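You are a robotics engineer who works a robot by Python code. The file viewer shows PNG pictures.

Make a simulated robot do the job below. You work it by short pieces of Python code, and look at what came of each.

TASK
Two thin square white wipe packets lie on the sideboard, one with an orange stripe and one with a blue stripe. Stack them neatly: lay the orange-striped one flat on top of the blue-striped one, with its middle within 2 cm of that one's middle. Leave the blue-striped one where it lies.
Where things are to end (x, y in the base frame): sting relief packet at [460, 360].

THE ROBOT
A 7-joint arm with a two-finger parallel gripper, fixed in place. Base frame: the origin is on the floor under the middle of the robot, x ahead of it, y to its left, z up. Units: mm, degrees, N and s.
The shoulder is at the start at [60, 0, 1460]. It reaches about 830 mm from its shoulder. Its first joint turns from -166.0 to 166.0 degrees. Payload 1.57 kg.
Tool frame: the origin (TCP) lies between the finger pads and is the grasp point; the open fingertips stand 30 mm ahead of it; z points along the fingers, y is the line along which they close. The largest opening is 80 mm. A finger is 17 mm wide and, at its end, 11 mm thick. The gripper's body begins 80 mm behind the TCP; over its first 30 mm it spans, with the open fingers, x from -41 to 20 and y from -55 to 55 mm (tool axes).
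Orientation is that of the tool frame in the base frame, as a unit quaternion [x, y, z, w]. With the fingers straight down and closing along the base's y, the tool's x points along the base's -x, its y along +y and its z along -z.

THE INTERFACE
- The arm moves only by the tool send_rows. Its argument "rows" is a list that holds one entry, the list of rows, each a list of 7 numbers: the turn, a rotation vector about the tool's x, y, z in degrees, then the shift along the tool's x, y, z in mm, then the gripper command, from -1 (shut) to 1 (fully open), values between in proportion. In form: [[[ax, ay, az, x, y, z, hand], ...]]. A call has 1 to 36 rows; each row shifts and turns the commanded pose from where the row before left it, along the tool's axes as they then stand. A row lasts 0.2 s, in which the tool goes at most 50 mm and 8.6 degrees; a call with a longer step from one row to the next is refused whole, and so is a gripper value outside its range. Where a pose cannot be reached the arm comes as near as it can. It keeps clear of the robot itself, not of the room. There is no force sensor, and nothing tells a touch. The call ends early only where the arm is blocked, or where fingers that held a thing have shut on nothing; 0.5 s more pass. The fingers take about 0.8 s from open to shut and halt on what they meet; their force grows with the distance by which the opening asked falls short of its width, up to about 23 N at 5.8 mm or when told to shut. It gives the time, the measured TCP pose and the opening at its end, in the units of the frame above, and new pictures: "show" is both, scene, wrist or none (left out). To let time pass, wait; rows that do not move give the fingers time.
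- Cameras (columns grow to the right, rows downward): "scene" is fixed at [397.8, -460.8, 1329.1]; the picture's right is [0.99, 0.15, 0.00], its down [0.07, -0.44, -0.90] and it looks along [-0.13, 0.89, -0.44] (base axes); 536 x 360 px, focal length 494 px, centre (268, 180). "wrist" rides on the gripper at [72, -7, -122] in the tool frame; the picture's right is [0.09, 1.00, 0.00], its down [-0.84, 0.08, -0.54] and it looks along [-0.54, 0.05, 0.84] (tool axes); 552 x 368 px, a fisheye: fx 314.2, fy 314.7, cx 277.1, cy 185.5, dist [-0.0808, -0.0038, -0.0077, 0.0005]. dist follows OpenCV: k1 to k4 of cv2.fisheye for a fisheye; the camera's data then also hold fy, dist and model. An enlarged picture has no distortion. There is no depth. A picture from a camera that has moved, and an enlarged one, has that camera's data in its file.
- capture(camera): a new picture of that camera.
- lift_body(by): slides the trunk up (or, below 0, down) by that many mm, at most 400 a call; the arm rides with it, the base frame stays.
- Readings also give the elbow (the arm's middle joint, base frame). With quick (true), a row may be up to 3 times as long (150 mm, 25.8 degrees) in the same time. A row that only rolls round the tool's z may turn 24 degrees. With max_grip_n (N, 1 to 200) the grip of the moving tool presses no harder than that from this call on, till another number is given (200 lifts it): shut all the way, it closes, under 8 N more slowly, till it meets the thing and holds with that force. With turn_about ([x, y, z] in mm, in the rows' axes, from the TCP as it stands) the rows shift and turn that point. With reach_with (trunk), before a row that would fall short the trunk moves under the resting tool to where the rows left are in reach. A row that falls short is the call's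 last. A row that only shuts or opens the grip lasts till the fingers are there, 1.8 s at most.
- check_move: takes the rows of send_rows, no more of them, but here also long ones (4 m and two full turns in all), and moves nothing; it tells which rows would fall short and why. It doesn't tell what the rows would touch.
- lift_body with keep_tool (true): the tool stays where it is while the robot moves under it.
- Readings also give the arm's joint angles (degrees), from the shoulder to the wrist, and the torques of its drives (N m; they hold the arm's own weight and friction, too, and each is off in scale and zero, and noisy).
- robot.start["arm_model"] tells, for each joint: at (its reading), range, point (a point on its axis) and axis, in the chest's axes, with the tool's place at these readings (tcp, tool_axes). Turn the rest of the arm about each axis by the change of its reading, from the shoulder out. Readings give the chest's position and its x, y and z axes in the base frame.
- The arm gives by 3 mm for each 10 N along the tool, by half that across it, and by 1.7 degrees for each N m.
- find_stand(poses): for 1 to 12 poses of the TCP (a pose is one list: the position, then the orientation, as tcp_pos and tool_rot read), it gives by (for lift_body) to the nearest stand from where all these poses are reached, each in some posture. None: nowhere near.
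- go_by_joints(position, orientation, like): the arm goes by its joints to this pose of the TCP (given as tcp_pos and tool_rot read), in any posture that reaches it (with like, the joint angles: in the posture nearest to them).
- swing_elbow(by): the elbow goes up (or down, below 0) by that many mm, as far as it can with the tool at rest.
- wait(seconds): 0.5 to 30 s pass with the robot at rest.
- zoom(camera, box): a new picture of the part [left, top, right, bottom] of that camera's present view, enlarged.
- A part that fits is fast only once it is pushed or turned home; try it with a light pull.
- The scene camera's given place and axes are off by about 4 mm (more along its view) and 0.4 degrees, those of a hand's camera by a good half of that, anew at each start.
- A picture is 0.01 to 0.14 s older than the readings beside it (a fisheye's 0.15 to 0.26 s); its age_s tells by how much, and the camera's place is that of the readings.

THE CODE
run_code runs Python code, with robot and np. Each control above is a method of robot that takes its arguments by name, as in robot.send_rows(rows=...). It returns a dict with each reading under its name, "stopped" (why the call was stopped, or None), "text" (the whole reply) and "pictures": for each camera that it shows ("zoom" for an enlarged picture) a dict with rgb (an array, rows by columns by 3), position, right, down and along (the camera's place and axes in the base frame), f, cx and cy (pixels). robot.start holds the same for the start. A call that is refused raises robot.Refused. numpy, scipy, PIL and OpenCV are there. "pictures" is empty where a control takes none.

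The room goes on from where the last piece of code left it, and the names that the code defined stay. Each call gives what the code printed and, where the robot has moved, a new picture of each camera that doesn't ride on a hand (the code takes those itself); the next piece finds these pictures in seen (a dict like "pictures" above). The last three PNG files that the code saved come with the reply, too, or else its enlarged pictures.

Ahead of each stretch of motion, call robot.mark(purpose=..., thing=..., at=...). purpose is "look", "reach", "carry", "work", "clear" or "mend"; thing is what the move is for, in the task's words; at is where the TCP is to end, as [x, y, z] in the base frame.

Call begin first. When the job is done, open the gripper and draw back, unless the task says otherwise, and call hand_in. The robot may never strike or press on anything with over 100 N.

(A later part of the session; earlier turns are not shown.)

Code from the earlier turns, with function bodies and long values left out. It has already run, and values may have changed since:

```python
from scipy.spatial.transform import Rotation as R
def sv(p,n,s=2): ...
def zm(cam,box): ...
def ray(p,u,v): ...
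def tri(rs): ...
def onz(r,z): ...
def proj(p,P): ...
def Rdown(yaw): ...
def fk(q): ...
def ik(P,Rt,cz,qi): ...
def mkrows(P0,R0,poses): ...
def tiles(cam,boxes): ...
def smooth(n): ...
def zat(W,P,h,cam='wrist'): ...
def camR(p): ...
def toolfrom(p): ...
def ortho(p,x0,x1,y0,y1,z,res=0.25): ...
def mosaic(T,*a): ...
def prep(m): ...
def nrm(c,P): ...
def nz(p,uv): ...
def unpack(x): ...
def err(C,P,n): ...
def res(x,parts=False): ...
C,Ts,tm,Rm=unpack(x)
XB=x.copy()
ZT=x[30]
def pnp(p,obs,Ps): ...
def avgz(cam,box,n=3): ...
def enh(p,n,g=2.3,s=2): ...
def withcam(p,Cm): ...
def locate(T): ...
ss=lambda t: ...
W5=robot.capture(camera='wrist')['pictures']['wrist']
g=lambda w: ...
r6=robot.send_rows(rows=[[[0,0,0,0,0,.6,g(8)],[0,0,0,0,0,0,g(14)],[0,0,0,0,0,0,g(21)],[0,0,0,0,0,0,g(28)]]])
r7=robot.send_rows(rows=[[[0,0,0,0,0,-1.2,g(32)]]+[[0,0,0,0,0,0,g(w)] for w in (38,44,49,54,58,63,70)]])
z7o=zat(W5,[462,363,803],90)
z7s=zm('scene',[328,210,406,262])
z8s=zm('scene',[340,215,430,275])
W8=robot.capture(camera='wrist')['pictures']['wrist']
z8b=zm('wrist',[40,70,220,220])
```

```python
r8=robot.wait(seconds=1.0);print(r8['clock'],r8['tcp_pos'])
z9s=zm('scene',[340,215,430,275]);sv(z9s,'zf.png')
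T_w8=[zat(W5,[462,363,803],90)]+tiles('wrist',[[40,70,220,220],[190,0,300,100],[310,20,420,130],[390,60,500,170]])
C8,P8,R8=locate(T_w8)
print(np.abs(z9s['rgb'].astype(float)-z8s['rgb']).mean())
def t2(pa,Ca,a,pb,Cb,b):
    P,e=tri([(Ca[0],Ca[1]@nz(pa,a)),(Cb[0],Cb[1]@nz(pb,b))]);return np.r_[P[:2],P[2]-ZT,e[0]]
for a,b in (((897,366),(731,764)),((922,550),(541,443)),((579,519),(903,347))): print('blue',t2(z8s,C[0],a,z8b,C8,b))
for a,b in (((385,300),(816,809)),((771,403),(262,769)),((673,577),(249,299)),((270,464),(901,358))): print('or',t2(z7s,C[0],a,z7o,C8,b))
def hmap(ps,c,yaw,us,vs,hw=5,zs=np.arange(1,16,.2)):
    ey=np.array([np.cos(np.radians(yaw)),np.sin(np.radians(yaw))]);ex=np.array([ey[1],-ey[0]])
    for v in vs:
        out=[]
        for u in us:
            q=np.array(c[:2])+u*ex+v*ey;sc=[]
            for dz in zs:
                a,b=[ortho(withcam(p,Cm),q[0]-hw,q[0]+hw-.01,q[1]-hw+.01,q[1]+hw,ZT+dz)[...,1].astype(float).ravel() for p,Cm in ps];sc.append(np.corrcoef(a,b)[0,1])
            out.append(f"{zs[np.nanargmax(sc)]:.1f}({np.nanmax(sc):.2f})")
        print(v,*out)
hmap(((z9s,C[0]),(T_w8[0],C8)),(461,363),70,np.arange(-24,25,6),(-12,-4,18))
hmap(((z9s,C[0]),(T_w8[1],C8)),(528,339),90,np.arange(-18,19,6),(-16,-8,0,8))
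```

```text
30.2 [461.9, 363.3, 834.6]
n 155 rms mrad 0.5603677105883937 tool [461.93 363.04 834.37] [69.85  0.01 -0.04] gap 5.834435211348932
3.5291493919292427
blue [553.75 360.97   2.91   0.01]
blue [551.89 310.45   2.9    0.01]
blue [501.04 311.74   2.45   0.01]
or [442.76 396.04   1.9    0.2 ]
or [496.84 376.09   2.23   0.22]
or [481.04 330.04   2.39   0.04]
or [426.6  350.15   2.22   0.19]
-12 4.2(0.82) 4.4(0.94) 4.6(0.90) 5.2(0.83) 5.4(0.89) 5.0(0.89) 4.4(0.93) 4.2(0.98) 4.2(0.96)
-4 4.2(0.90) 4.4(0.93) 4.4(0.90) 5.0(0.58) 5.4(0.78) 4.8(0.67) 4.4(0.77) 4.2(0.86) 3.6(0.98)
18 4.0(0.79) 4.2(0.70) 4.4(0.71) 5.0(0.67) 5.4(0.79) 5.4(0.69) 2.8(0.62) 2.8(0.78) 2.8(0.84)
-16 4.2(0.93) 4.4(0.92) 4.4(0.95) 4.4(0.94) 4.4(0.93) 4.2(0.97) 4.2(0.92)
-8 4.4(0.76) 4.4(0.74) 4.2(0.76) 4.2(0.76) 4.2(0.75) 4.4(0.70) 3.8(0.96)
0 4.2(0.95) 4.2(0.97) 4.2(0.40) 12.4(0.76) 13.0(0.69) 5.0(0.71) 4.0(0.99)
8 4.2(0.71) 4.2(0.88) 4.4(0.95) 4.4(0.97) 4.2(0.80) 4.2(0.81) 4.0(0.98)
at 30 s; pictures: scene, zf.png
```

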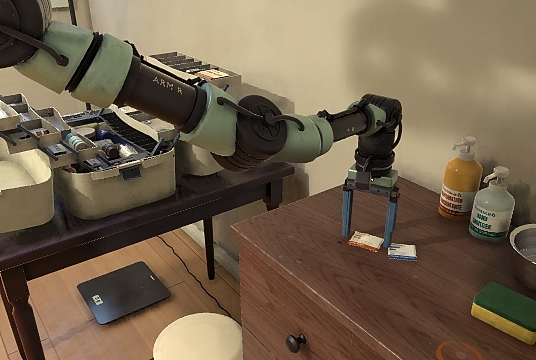

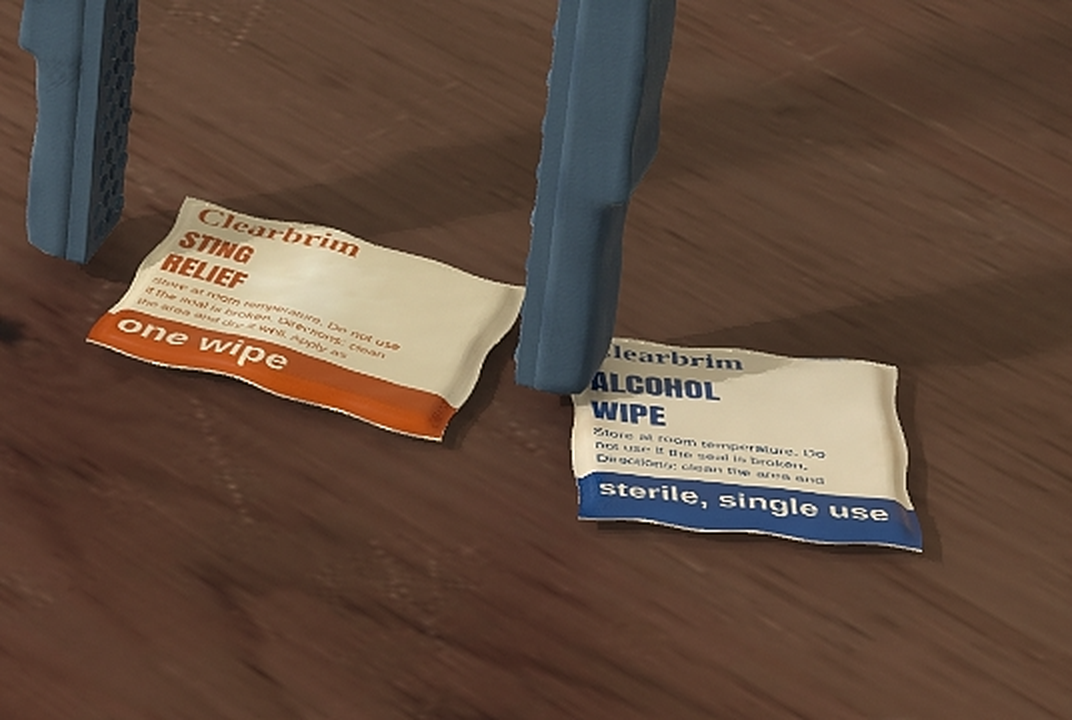

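```python
robot.mark(purpose='mend',thing='orange-striped packet',at=[458.5,353.7,829.3])
r9=robot.send_rows(rows=[[[0,0,0,7,0,0,g(61.5)],[0,0,0,3,0,.8,g(61.5)],[0,0,0,0,0,3,g(61.5)],[0,0,0,0,0,1.3,g(61.5)],[0,0,0,0,0,0,g(57)],[0,0,0,0,0,0,g(53)],[0,0,0,0,0,0,g(49)]]]);print(r9['text'])
T=[zat(W5,[462,363,803],90)]+tiles('wrist',[[90,10,200,120],[190,0,300,100],[310,20,420,130],[390,60,500,170]])
sv(T[0],'zo.png');sv(zm('scene',[335,215,425,275]),'zf.png')
C9,P9,R9=locate(T)
```

```text
clock: 32.9
tcp_pos: [457.6, 354.2, 830.9]
tool_rot: [-0.573, 0.82, 0.0, 0.003]
grip_width: 48.2
joint angles: [-22.0, 51.1, -49.8, 48.4, 36.5, -87.5, -13.0]
joint torques: [0.45, 13.54, 1.54, 5.2, -0.03, 0.05, -0.07]
elbow: [279.0, 111.5, 1091.7]
joints allow a turn about the tool's z of: [200.0, -160.0]
trunk travel left (down, up): [-640.0, 350.0]
chest position: [0.0, -0.0, 1264.2]
chest axes: [[1.0, 0.0, 0.0], [0.0, 1.0, 0.0], [0.0, 0.0, 1.0]]
n 149 rms mrad 0.45287291316110717 tool [458.68 354.05 829.07] [69.98  0.01  0.15] gap 0.5396861722028916
at 33 s; pictures: scene, zo.png, zf.png
```

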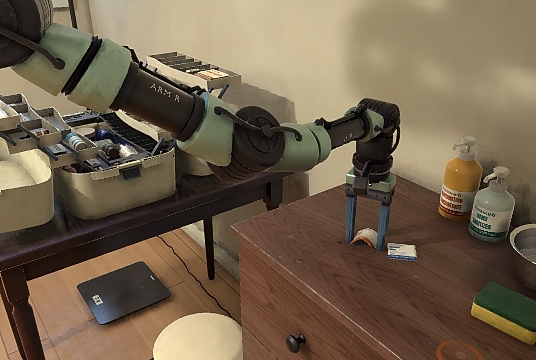

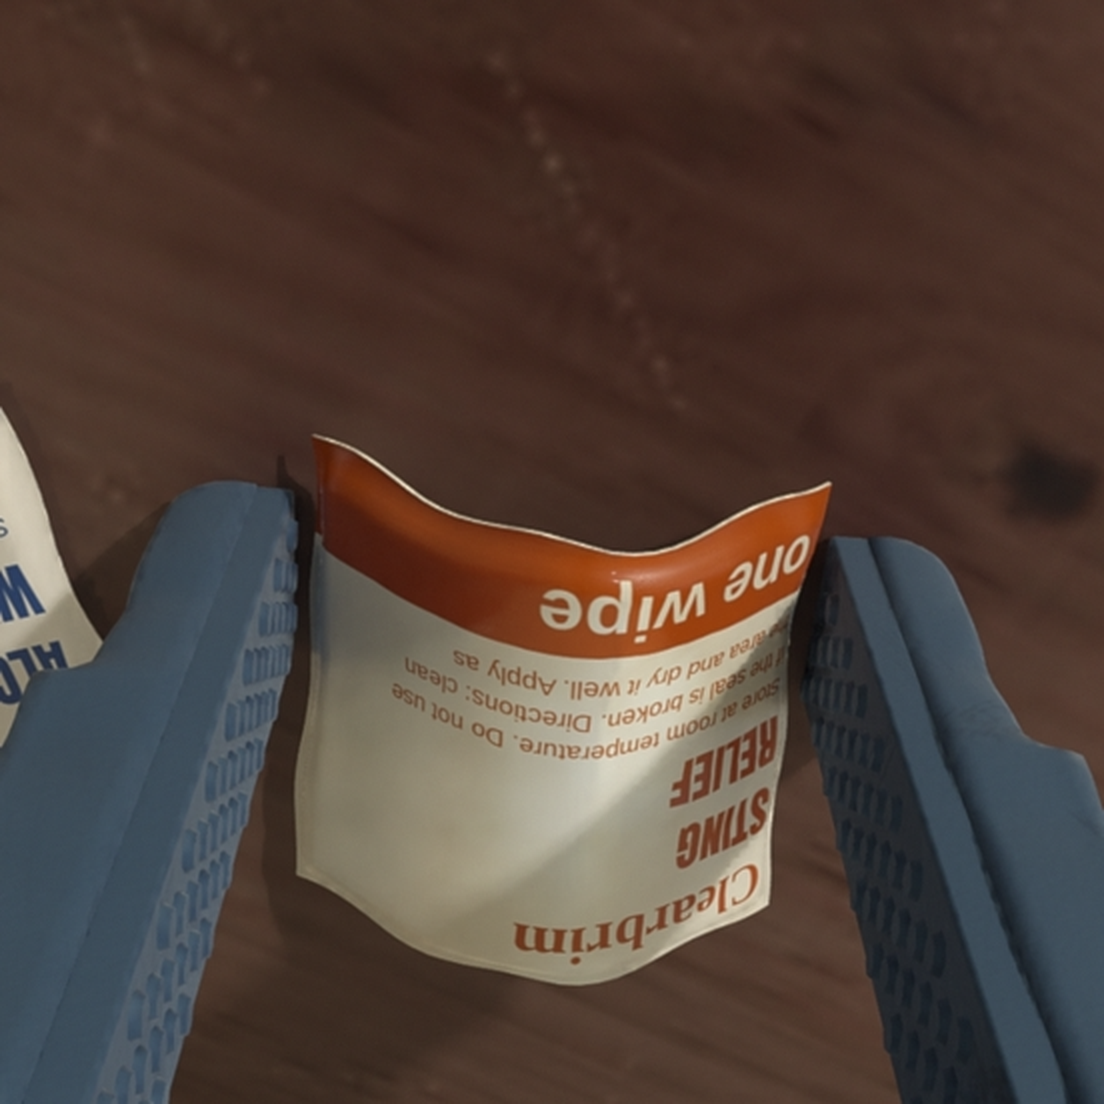

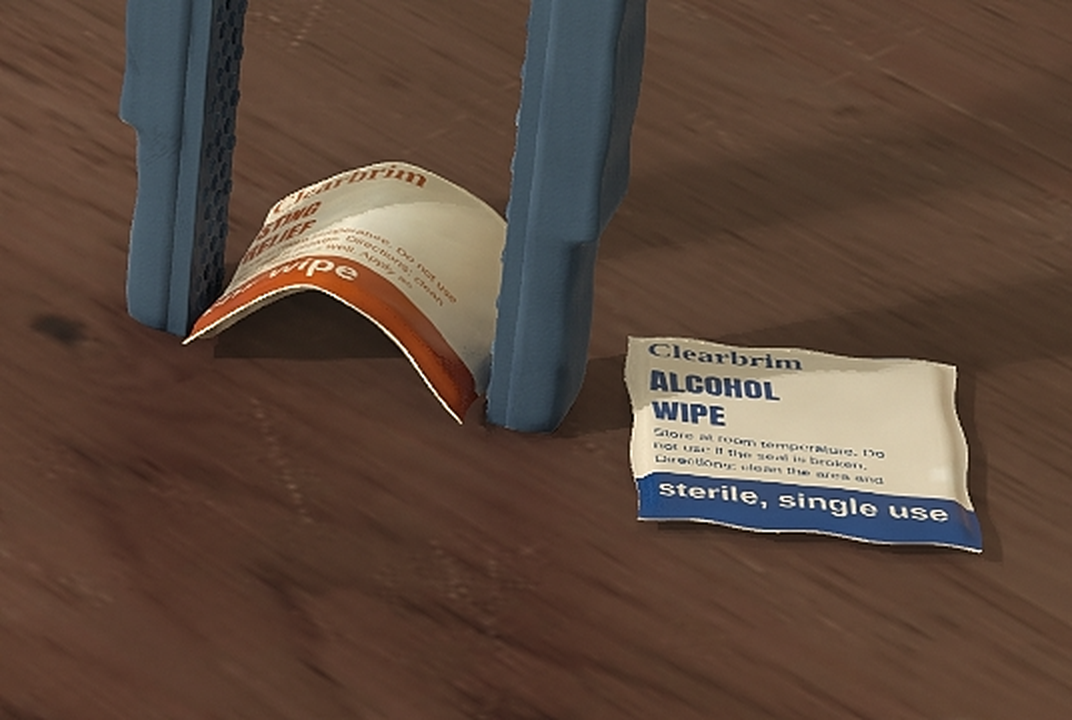

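```python
def arc(Pa,ya,Pb,yb,lift,n,gs,t0=.1,t1=.85):
    t=np.arange(1,n+1)/n;uh=ss((t-t0)/(t1-t0));top=max(Pa[2],Pb[2])+lift
    z=Pa[2]+ss(t/.35)*(top-Pa[2])-ss((t-.6)/.4)*(top-Pb[2])
    gs=np.broadcast_to(gs,n)
    return mkrows(Pa,Rdown(ya),[(np.r_[(Pa+(Pb-Pa)*a)[:2],b],Rdown(ya+(yb-ya)*a),c) for a,b,c in zip(uh,z,gs)])
Pk=P9+np.array([-85*.939,85*.344,3.0])
rows=arc(P9,69.9,Pk,69.9,6,8,g(49));rows[0].append([0]*6+[g(49)])
robot.mark(purpose='mend',thing='orange-striped packet',at=[float(v) for v in Pk])
r10=robot.send_rows(rows=rows);print(r10['text'])
a=zat(W5,[462,363,803],90);b=zm('scene',[275,205,365,265]);sv(a,'zo.png');sv(b,'zf.png')
```

```text
clock: 34.8
tcp_pos: [378.1, 383.5, 834.4]
tool_rot: [-0.573, 0.82, 0.0, 0.003]
grip_width: 48.2
joint angles: [-22.4, 44.2, -53.7, 64.8, 34.2, -93.7, -0.4]
joint torques: [0.94, 12.1, 1.93, 5.61, 0.03, 0.05, -0.09]
elbow: [254.0, 106.8, 1063.2]
joints allow a turn about the tool's z of: [190.0, -180.0]
trunk travel left (down, up): [-640.0, 350.0]
chest position: [1.2, 0.2, 1265.3]
chest axes: [[1.0, 0.0, 0.0], [0.0, 1.0, 0.0], [0.0, 0.0, 1.0]]
at 35 s; pictures: scene, zo.png, zf.png
```

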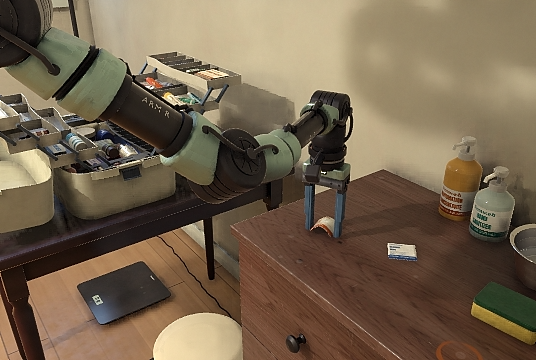

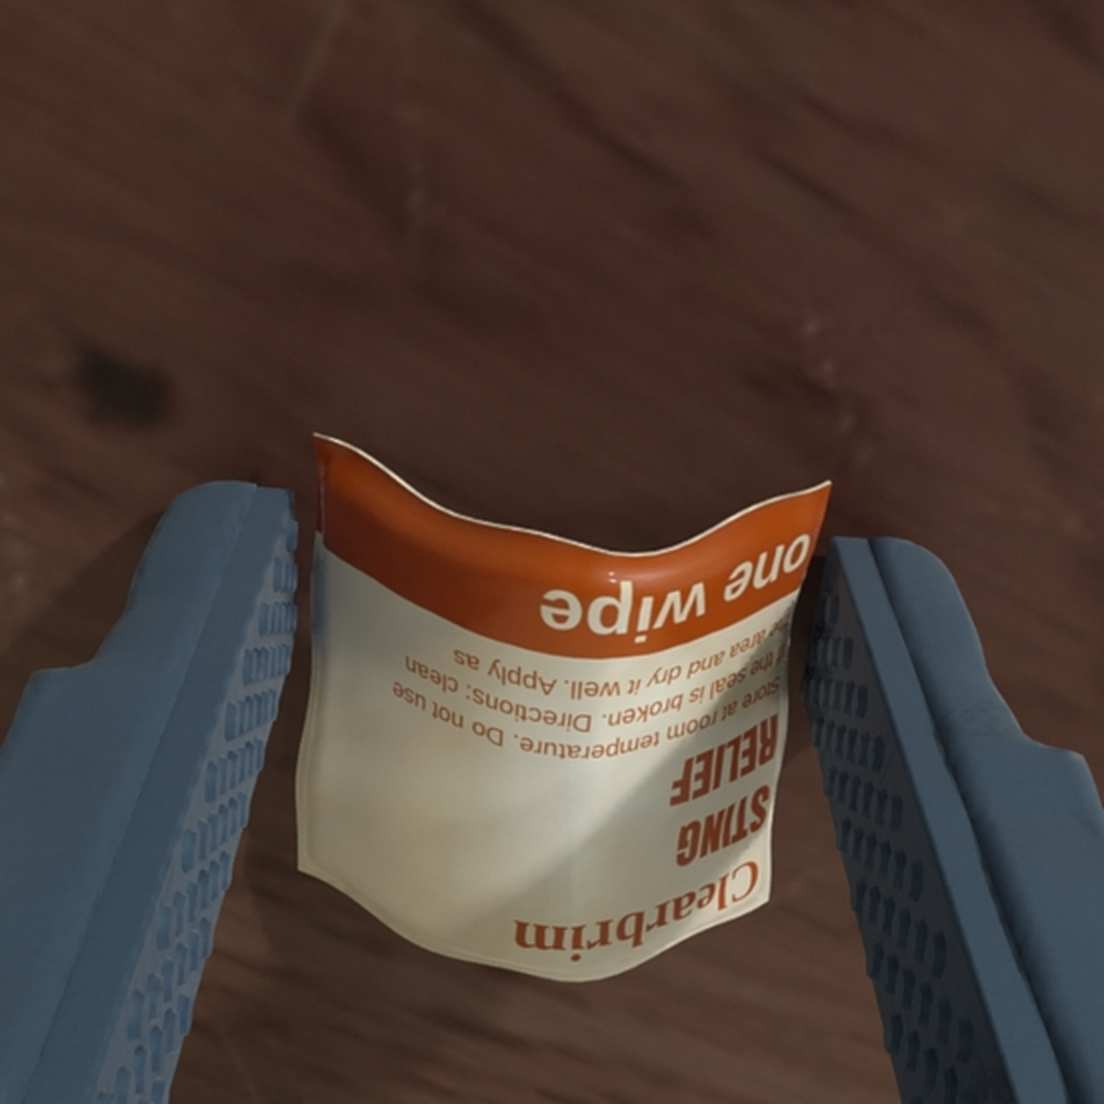

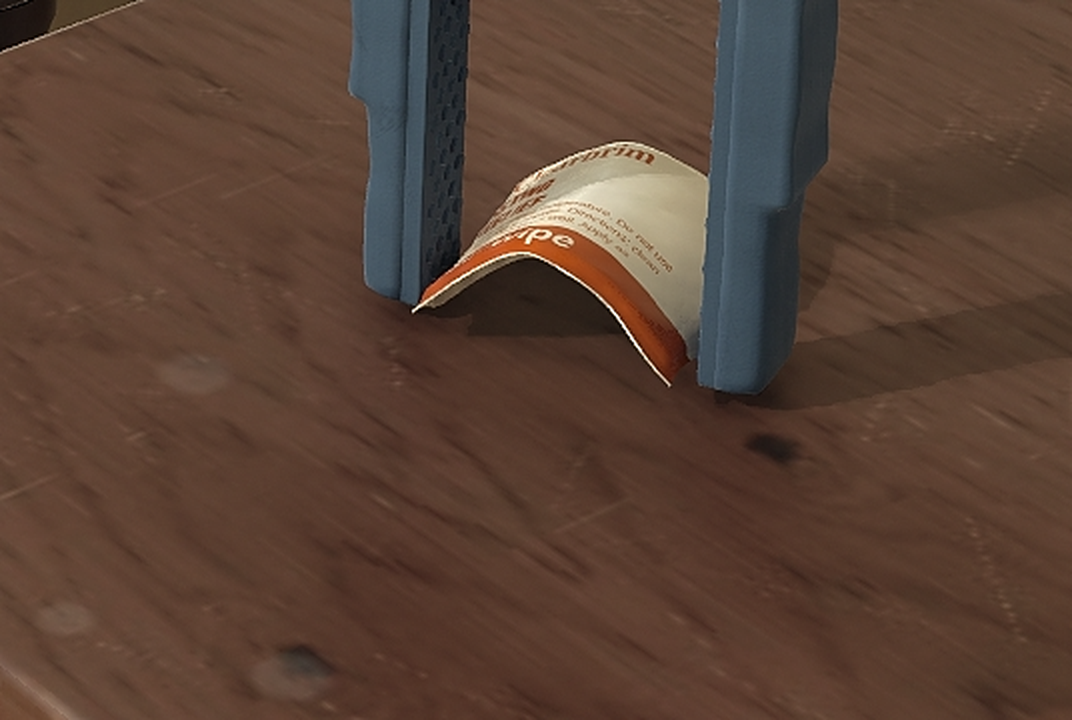

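```python
robot.mark(purpose='mend',thing='orange-striped packet',at=[float(Pk[0]),float(Pk[1]),float(Pk[2]+22)])
r11=robot.send_rows(rows=[[[0]*6+[g(w)] for w in (53,57,61,66,72)]+[[0,0,0,0,0,-d,g(72)] for d in (5,11,6)]]);print(r11['text'])
robot.mark(purpose='mend',thing='blue-striped packet',at=[527,336,829])
r12=robot.lift_body(by=-120,keep_tool=True);print(r12['text'])
z12s=zm('scene',[290,200,430,294]);sv(z12s,'zf.png')
T=[zm('wrist',[187,40,367,220])]+tiles('wrist',[[90,10,200,120],[190,0,300,100],[310,20,420,130],[390,60,500,170]])
sv(T[0],'zo.png');z12o=T[0]
C12,P12,R12=locate(T)
```

```text
clock: 41.8
tcp_pos: [379.0, 383.6, 856.1]
tool_rot: [-0.573, 0.82, 0.0, 0.003]
grip_width: 72.1
joint angles: [-21.7, 45.0, -53.1, 68.1, 34.6, -97.3, 0.4]
joint torques: [0.17, 12.17, 2.48, 5.38, -0.01, 0.06, -0.04]
elbow: [262.5, 104.4, 1066.5]
joints allow a turn about the tool's z of: [190.0, -180.0]
trunk travel left (down, up): [-640.0, 350.0]
chest position: [1.2, 0.2, 1265.3]
chest axes: [[1.0, 0.0, 0.0], [0.0, 1.0, 0.0], [0.0, 0.0, 1.0]]
clock: 44.2
tcp_pos: [379.0, 383.5, 855.9]
tool_rot: [-0.573, 0.82, -0.001, 0.002]
grip_width: 72.1
joint angles: [-21.6, 53.0, -48.7, 78.8, 40.8, -113.5, 5.2]
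joint torques: [0.51, 12.58, 2.11, 4.69, -0.05, 0.15, -0.06]
elbow: [283.5, 113.8, 980.7]
trunk travel left (down, up): [-520.0, 470.0]
chest position: [-0.2, 0.2, 1146.0]
chest axes: [[1.0, 0.0, -0.0001], [0.0, 1.0, 0.0], [0.0001, 0.0, 1.0]]
n 207 rms mrad 0.40420940467302285 tool [378.79 383.24 854.32] [69.95  0.01  0.19] gap 25.78317877655661
at 44 s; pictures: scene, zf.png, zo.png
```

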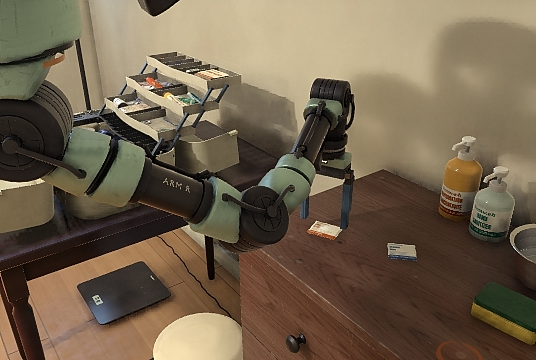

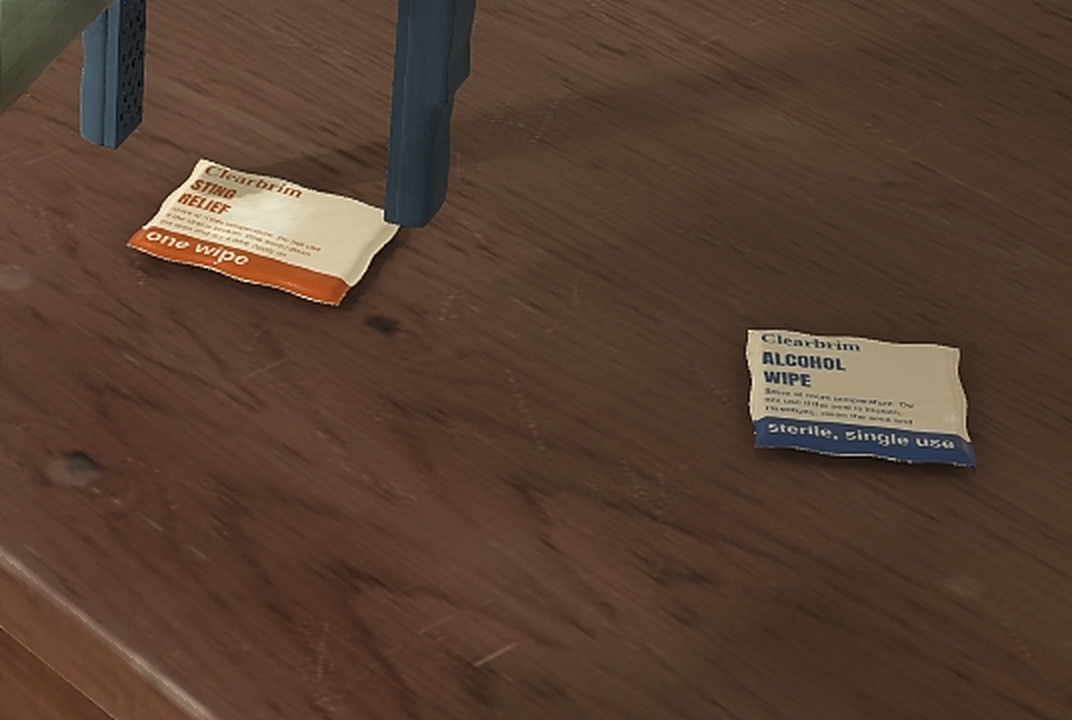

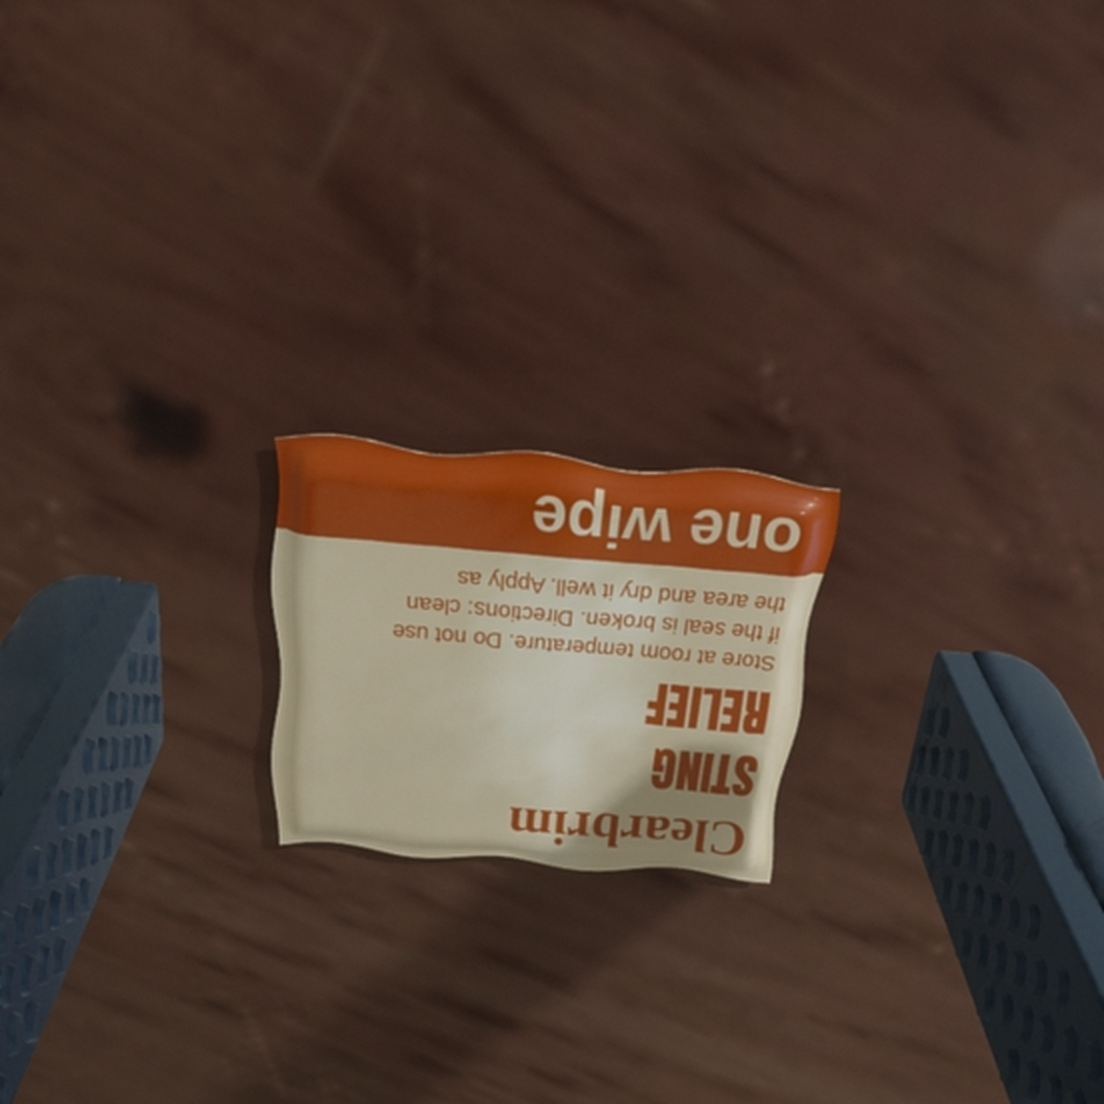

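```python
def quad(p,Cm,px,z):
    Q=np.array([onz((Cm[0],Cm[1]@nz(p,a)),z) for a in px]);d=Q[1]-Q[0]+Q[2]-Q[3];e=Q[0]-Q[3]+Q[1]-Q[2]
    y1,y2=np.degrees(np.arctan2(d[1],d[0]))+90,np.degrees(np.arctan2(e[1],e[0]))
    print(Q.mean(0),np.array([np.linalg.norm(d)/2,np.linalg.norm(e)/2,y1,y2]));return Q.mean(0),(y1+y2)/2
Oc,Oy=quad(z12o,C12,[(770,883),(280,843),(274,438),(841,489)],ZT+2.1)
Bc,By=quad(z12s,C[0],[(747,330),(960,347),(976,466),(755,446)],ZT+2.4)
Pb=np.array([527.4,336.7,ZT+XB[33]+0.8])
n=10;t=np.arange(1,n+1)/n;uh=ss(t/.75);uz=ss((t-.5)/.5)
rows=mkrows(P12,R.from_matrix(R12),[(np.r_[(P12+(Pb-P12)*a)[:2],P12[2]+(Pb[2]-P12[2])*b],Rdown(69.95+(88.2-69.95)*a),g(72-6*a)) for a,b in zip(uh,uz)]);rows[0].append([0]*6+[g(66)])
c=robot.check_move(rows=rows)['text'];print(c)
if 'every row' in c:
    robot.mark(purpose='mend',thing='blue-striped packet',at=[float(v) for v in Pb])
    r13=robot.send_rows(rows=rows);print(r13['text'])
    T=[zm('wrist',[187,60,367,240])]+tiles('wrist',[[190,0,300,100],[310,20,420,130],[390,60,500,170],[400,160,510,270]])
    sv(T[0],'zo.png');sv(zm('scene',[363,222,441,274]),'zf.png')
    C13,P13,R13=locate(T)
```

```text
[381.42 392.28 800.75] [59.06 48.93 69.75 70.65]
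[527.41 337.2  801.05] [51.44 50.7  89.59 88.18]
every row is in reach
clock: 46.5
tcp_pos: [525.7, 335.9, 829.6]
tool_rot: [-0.696, 0.718, -0.003, -0.001]
grip_width: 66.1
joint angles: [-19.1, 68.1, -53.8, 41.6, 48.4, -95.0, -36.5]
joint torques: [0.9, 14.45, 1.67, 4.99, -0.04, 0.05, -0.01]
elbow: [317.6, 115.4, 1047.5]
joints allow a turn about the tool's z of: [220.0, -140.0]
trunk travel left (down, up): [-520.0, 470.0]
chest position: [0.3, 0.0, 1143.8]
chest axes: [[1.0, 0.0, 0.0], [0.0, 1.0, 0.0], [0.0, 0.0, 1.0]]
n 133 rms mrad 0.4640225156835156 tool [527.91 336.1  830.35] [88.23 -0.06 -0.45] gap 1.8198840438116122
at 47 s; pictures: scene, zo.png, zf.png
```

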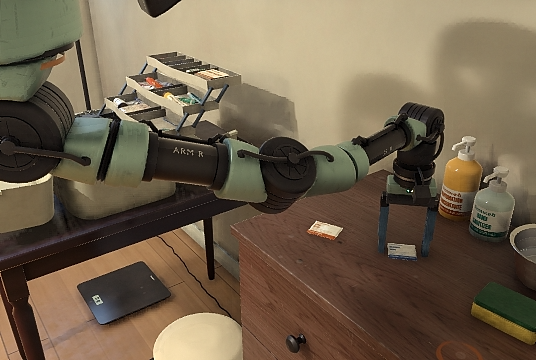

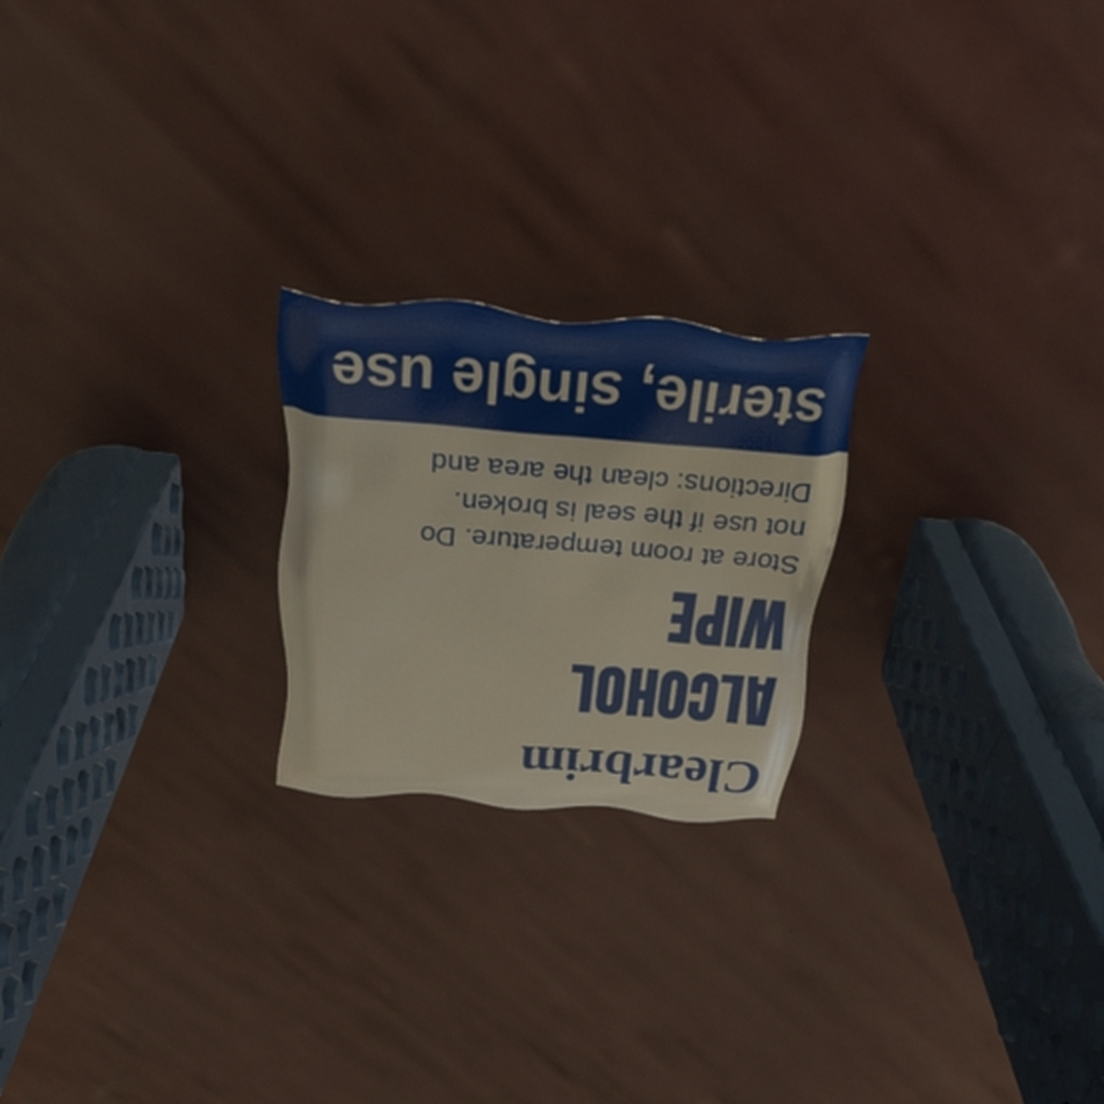

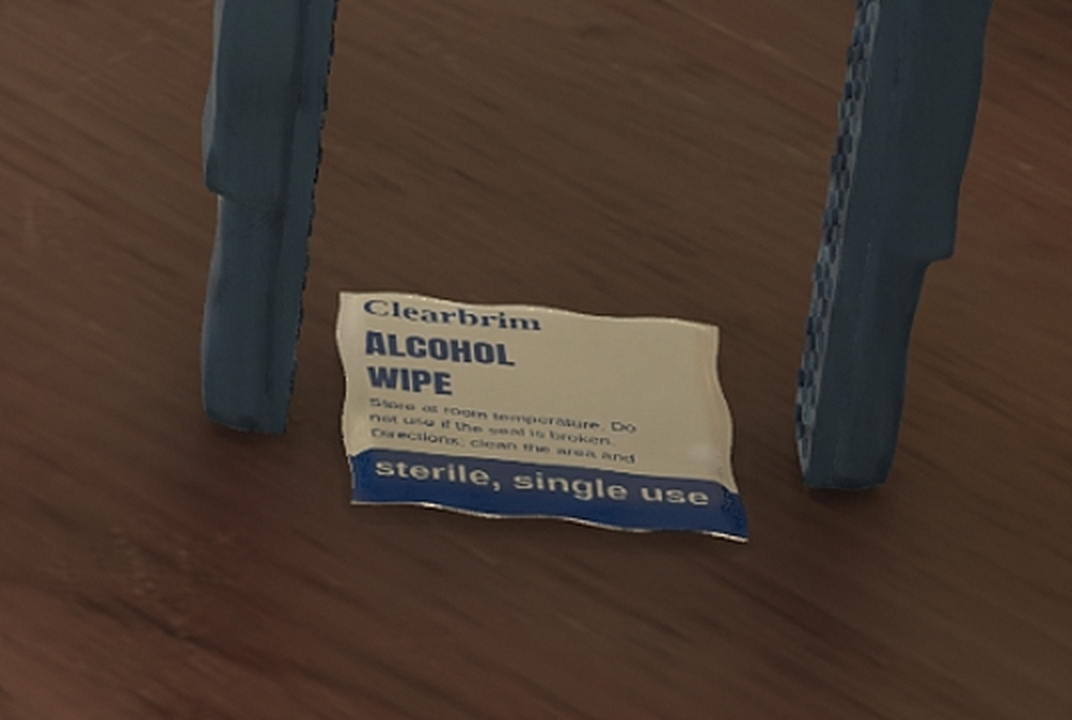

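```python
z13s=zm('scene',[363,222,441,274]);z13o=T[0]
wp=[(775,818),(276,783),(281,287),(869,334)]
for a,b in zip([(339,292),(719,326),(748,541),(351,503),(285,434),(805,488)],wp+[(919,519),(179,455)]): print(t2(z13s,C[0],a,z13o,C13,b))
Bc,By=quad(z13o,C13,wp,ZT+2.2)
print(toolfrom(z13o)[0])
```

```text
[502.56 362.44   2.53   0.05]
[553.69 360.95   2.87   0.09]
[551.98 310.65   2.28   0.03]
[500.92 311.68   2.35   0.01]
[493.32 329.31   0.67   0.2 ]
[561.82 327.46  -0.01   0.2 ]
[527.28 336.61 800.85] [51.13 50.83 88.72 88.08]
[527.67 335.6  829.63]
at 47 s; pictures: 151_zoom.png
```

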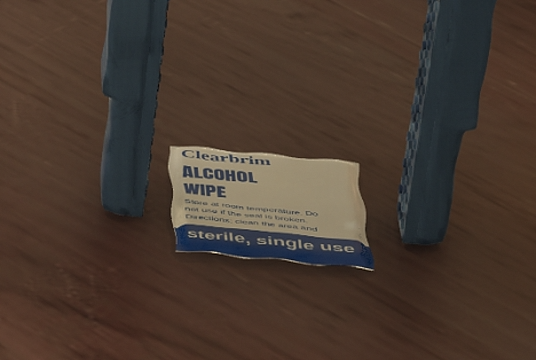

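```python
robot.mark(purpose='mend',thing='blue-striped packet',at=[527.4,336.5,829.3])
r14=robot.send_rows(rows=[[[0,0,0,0,.5,.3,g(58)]]+[[0]*6+[g(w)] for w in (53,49,45)]]);print(r14['text'])
T=[zm('wrist',[187,60,367,240])]+tiles('wrist',[[190,0,300,100],[310,20,420,130],[390,60,500,170],[400,160,510,270]])
sv(T[0],'zo.png');sv(zm('scene',[363,222,441,274]),'zf.png')
C14,P14,R14=locate(T)
```

```text
clock: 48.6
tcp_pos: [525.2, 335.5, 829.6]
tool_rot: [-0.695, 0.719, -0.003, -0.002]
grip_width: 44.4
joint angles: [-18.9, 68.0, -53.8, 41.9, 48.3, -95.2, -36.4]
joint torques: [0.38, 15.34, 1.68, 4.67, -0.06, 0.04, -0.04]
elbow: [321.9, 117.4, 1048.4]
joints allow a turn about the tool's z of: [220.0, -140.0]
trunk travel left (down, up): [-520.0, 470.0]
chest position: [0.3, 0.0, 1143.8]
chest axes: [[1.0, 0.0, 0.0], [0.0, 1.0, 0.0], [0.0, 0.0, 1.0]]
n 131 rms mrad 0.45536383546087617 tool [526.85 335.87 829.34] [88.21 -0.06 -0.46] gap 0.8084769112554113
at 49 s; pictures: scene, zo.png, zf.png
```

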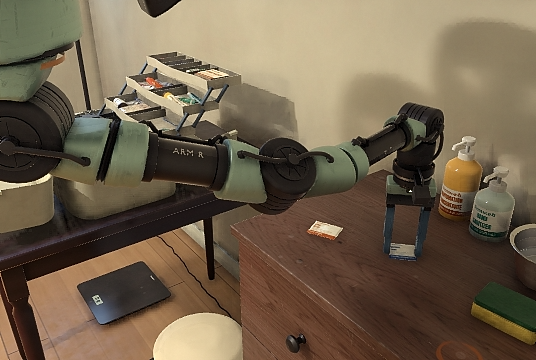

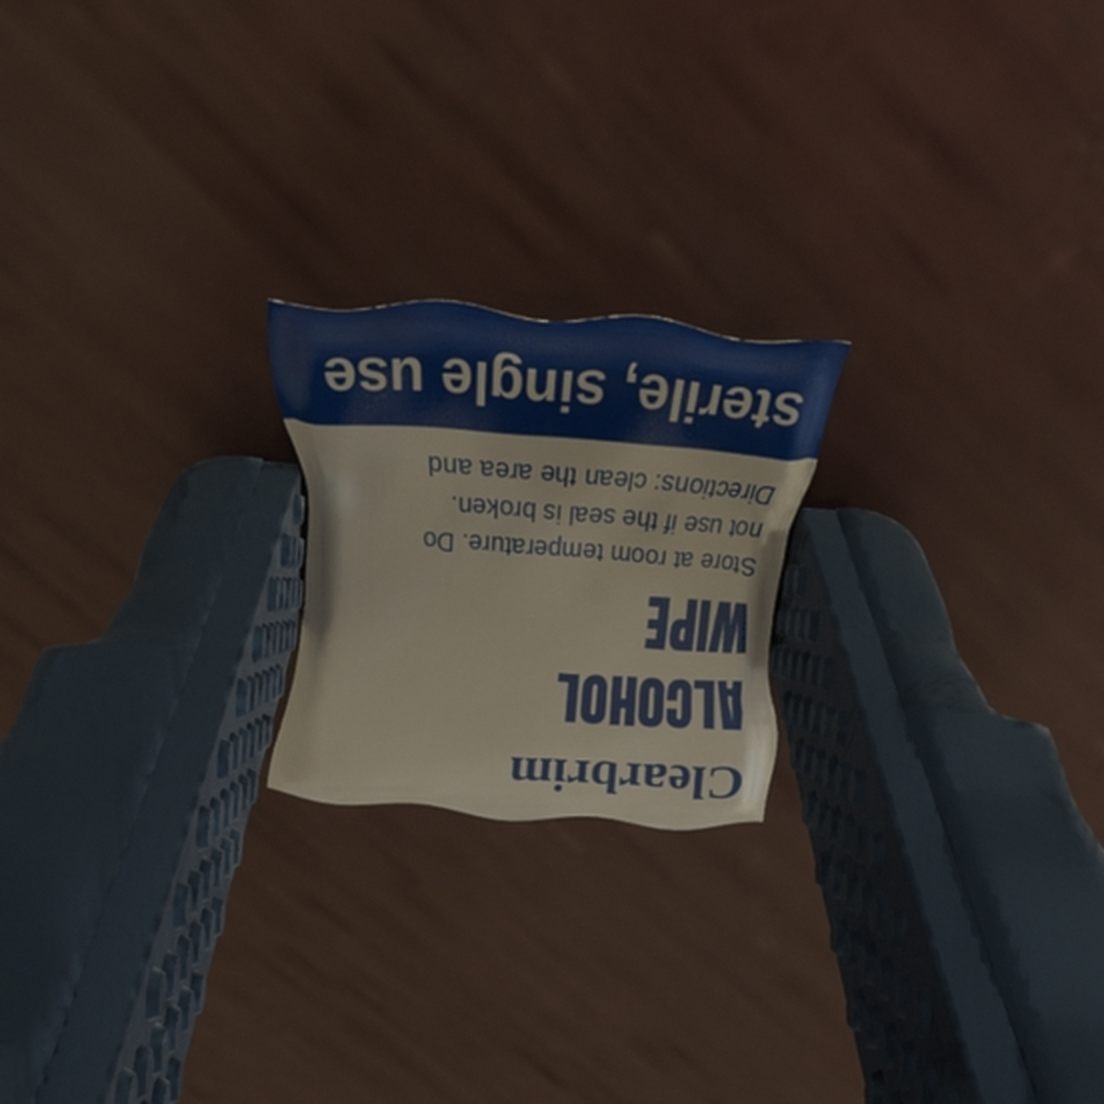

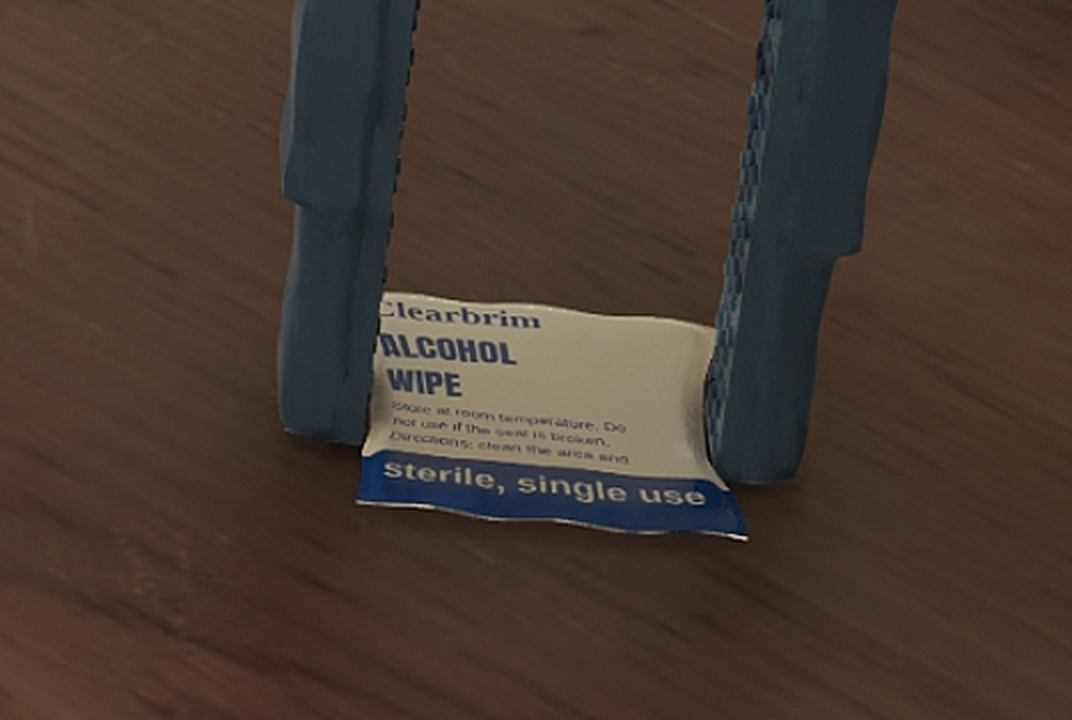

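```python
Pq=np.array([461.3,362.6,P14[2]+1.0])
rows=arc(P14,88.3,Pq,69.8,4,8,g(45));rows[0].append([0]*6+[g(45)])
robot.mark(purpose='mend',thing='blue-striped packet',at=[float(v) for v in Pq])
r15=robot.send_rows(rows=rows);print(r15['text'])
T=[zm('wrist',[187,60,367,240])]+tiles('wrist',[[90,10,200,120],[190,0,300,100],[310,0,420,110]])
sv(T[0],'zo.png');sv(zm('scene',[328,210,406,262]),'zf.png')
C15,P15,R15=locate(T)
```

```text
clock: 50.5
tcp_pos: [460.8, 364.7, 830.7]
tool_rot: [-0.569, 0.822, -0.003, 0.0]
grip_width: 44.4
joint angles: [-17.9, 61.0, -54.0, 60.5, 46.0, -102.2, -5.5]
joint torques: [-0.03, 13.44, 2.37, 4.72, -0.02, 0.08, -0.12]
elbow: [309.3, 108.5, 1014.0]
joints allow a turn about the tool's z of: [200.0, -170.0]
trunk travel left (down, up): [-520.0, 470.0]
chest position: [1.5, -0.1, 1143.8]
chest axes: [[1.0, 0.0, 0.0], [0.0, 1.0, 0.0], [0.0, 0.0, 1.0]]
n 79 rms mrad 0.309319386042078 tool [461.61 363.26 831.4 ] [69.51 -0.18 -0.32] gap 2.8632845849396062
at 51 s; pictures: scene, zo.png, zf.png
```

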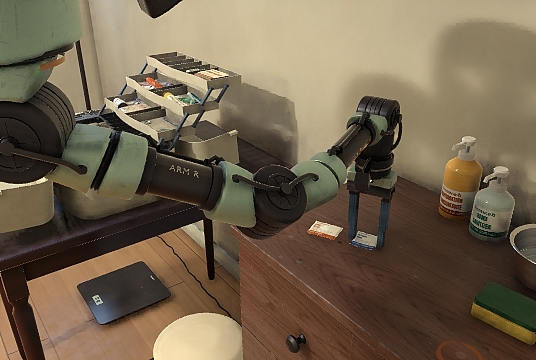

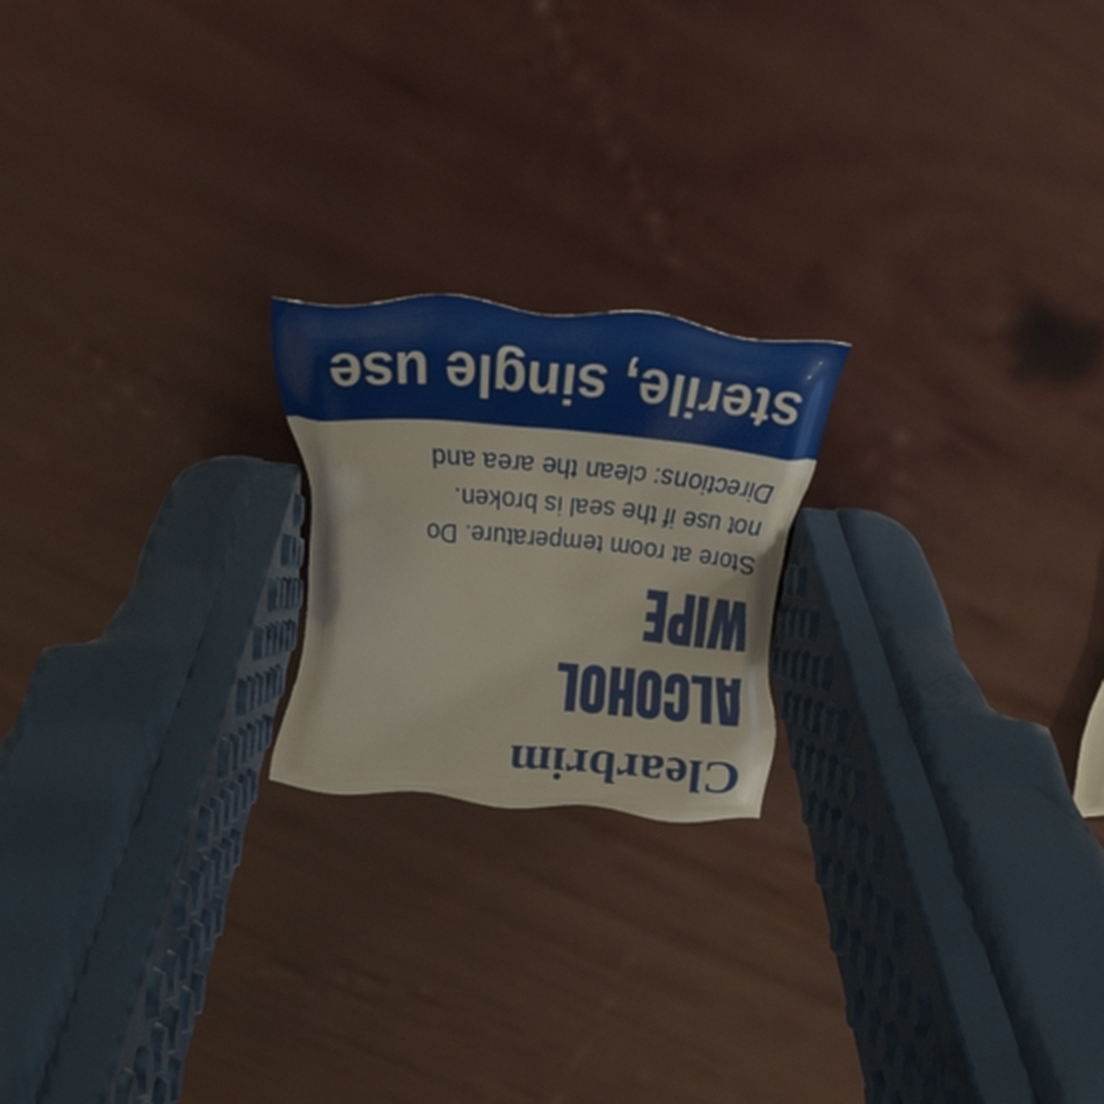

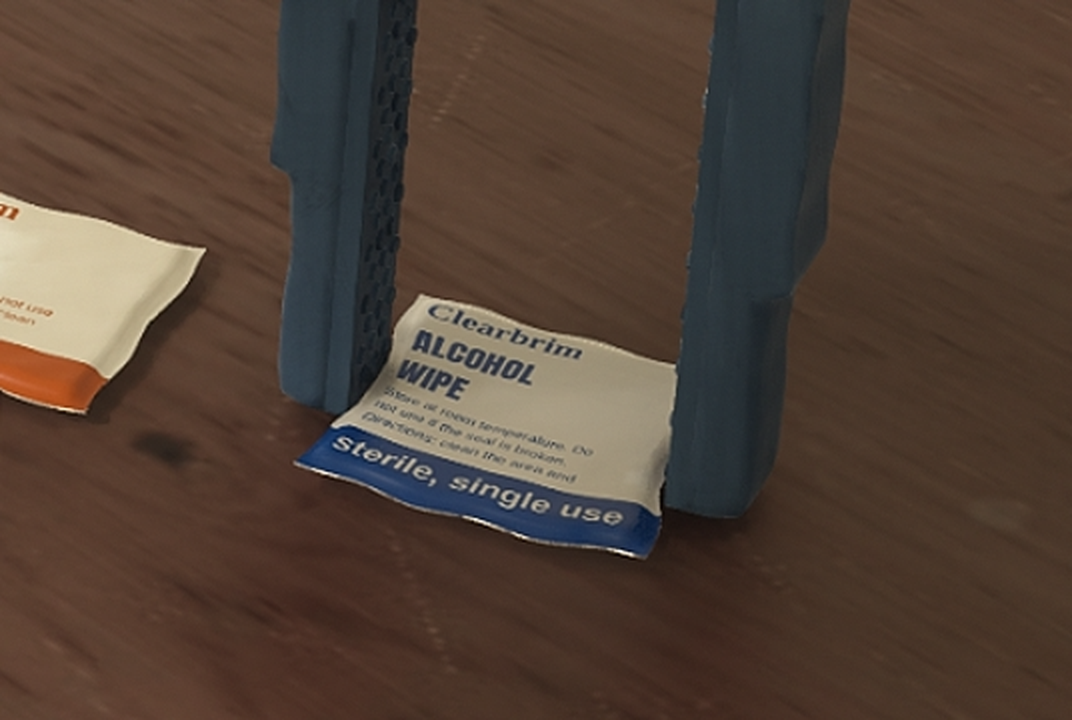

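```python
Pa=P15+np.array([-.25,-.65,-1.3])
Po=np.array([Oc[0],Oc[1],ZT+XB[33]+0.7])
rows=arc(Pa,69.6,Po,70.1,16,9,g(np.array([62,62,65,68,72,72,72,72,72])),t0=.15,t1=.8);rows[0].append([0]*6+[g(72)])
pre=[[0,0,0,.7,0,1.1,g(48)]]+[[0]*6+[g(w)] for w in (52,56,62)]
c=robot.check_move(rows=[pre+rows[0]])['text'];print(c)
if 'every row' in c:
    robot.mark(purpose='mend',thing='blue-striped packet',at=[float(v) for v in Pa])
    robot.send_rows(rows=[pre])
    robot.mark(purpose='mend',thing='orange-striped packet',at=[float(v) for v in Po])
    r16=robot.send_rows(rows=rows);print(r16['text'])
    T=[zm('wrist',[187,60,367,240])]+tiles('wrist',[[90,10,200,120],[190,0,300,100],[310,0,420,110],[390,60,500,170]])
    z16s=zm('scene',[290,205,392,273]);z16b=zm('wrist',[30,70,200,220])
    sv(T[0],'zo.png');sv(z16s,'zf.png');sv(z16b,'zb.png')
    C16,P16,R16=locate(T);print(toolfrom(T[0])[0])
```

```text
every row is in reach
clock: 53.5
tcp_pos: [380.9, 392.8, 830.2]
tool_rot: [-0.574, 0.819, -0.001, -0.002]
grip_width: 72.3
joint angles: [-21.0, 55.1, -54.6, 73.8, 44.4, -107.5, 6.0]
joint torques: [0.56, 12.33, 2.61, 3.76, -0.21, 0.27, -0.11]
elbow: [290.8, 115.0, 988.4]
joints allow a turn about the tool's z of: [180.0, -190.0]
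trunk travel left (down, up): [-520.0, 470.0]
chest position: [1.2, -0.4, 1143.9]
chest axes: [[1.0, 0.0, 0.0004], [0.0, 1.0, 0.0004], [-0.0004, -0.0004, 1.0]]
n 150 rms mrad 1.4590463424956093 tool [381.   392.84 829.38] [70.16  0.2  -0.39] gap 0.8454130525855135
[382.46 392.67 829.59]
at 54 s; pictures: scene, zo.png, zf.png, zb.png
```

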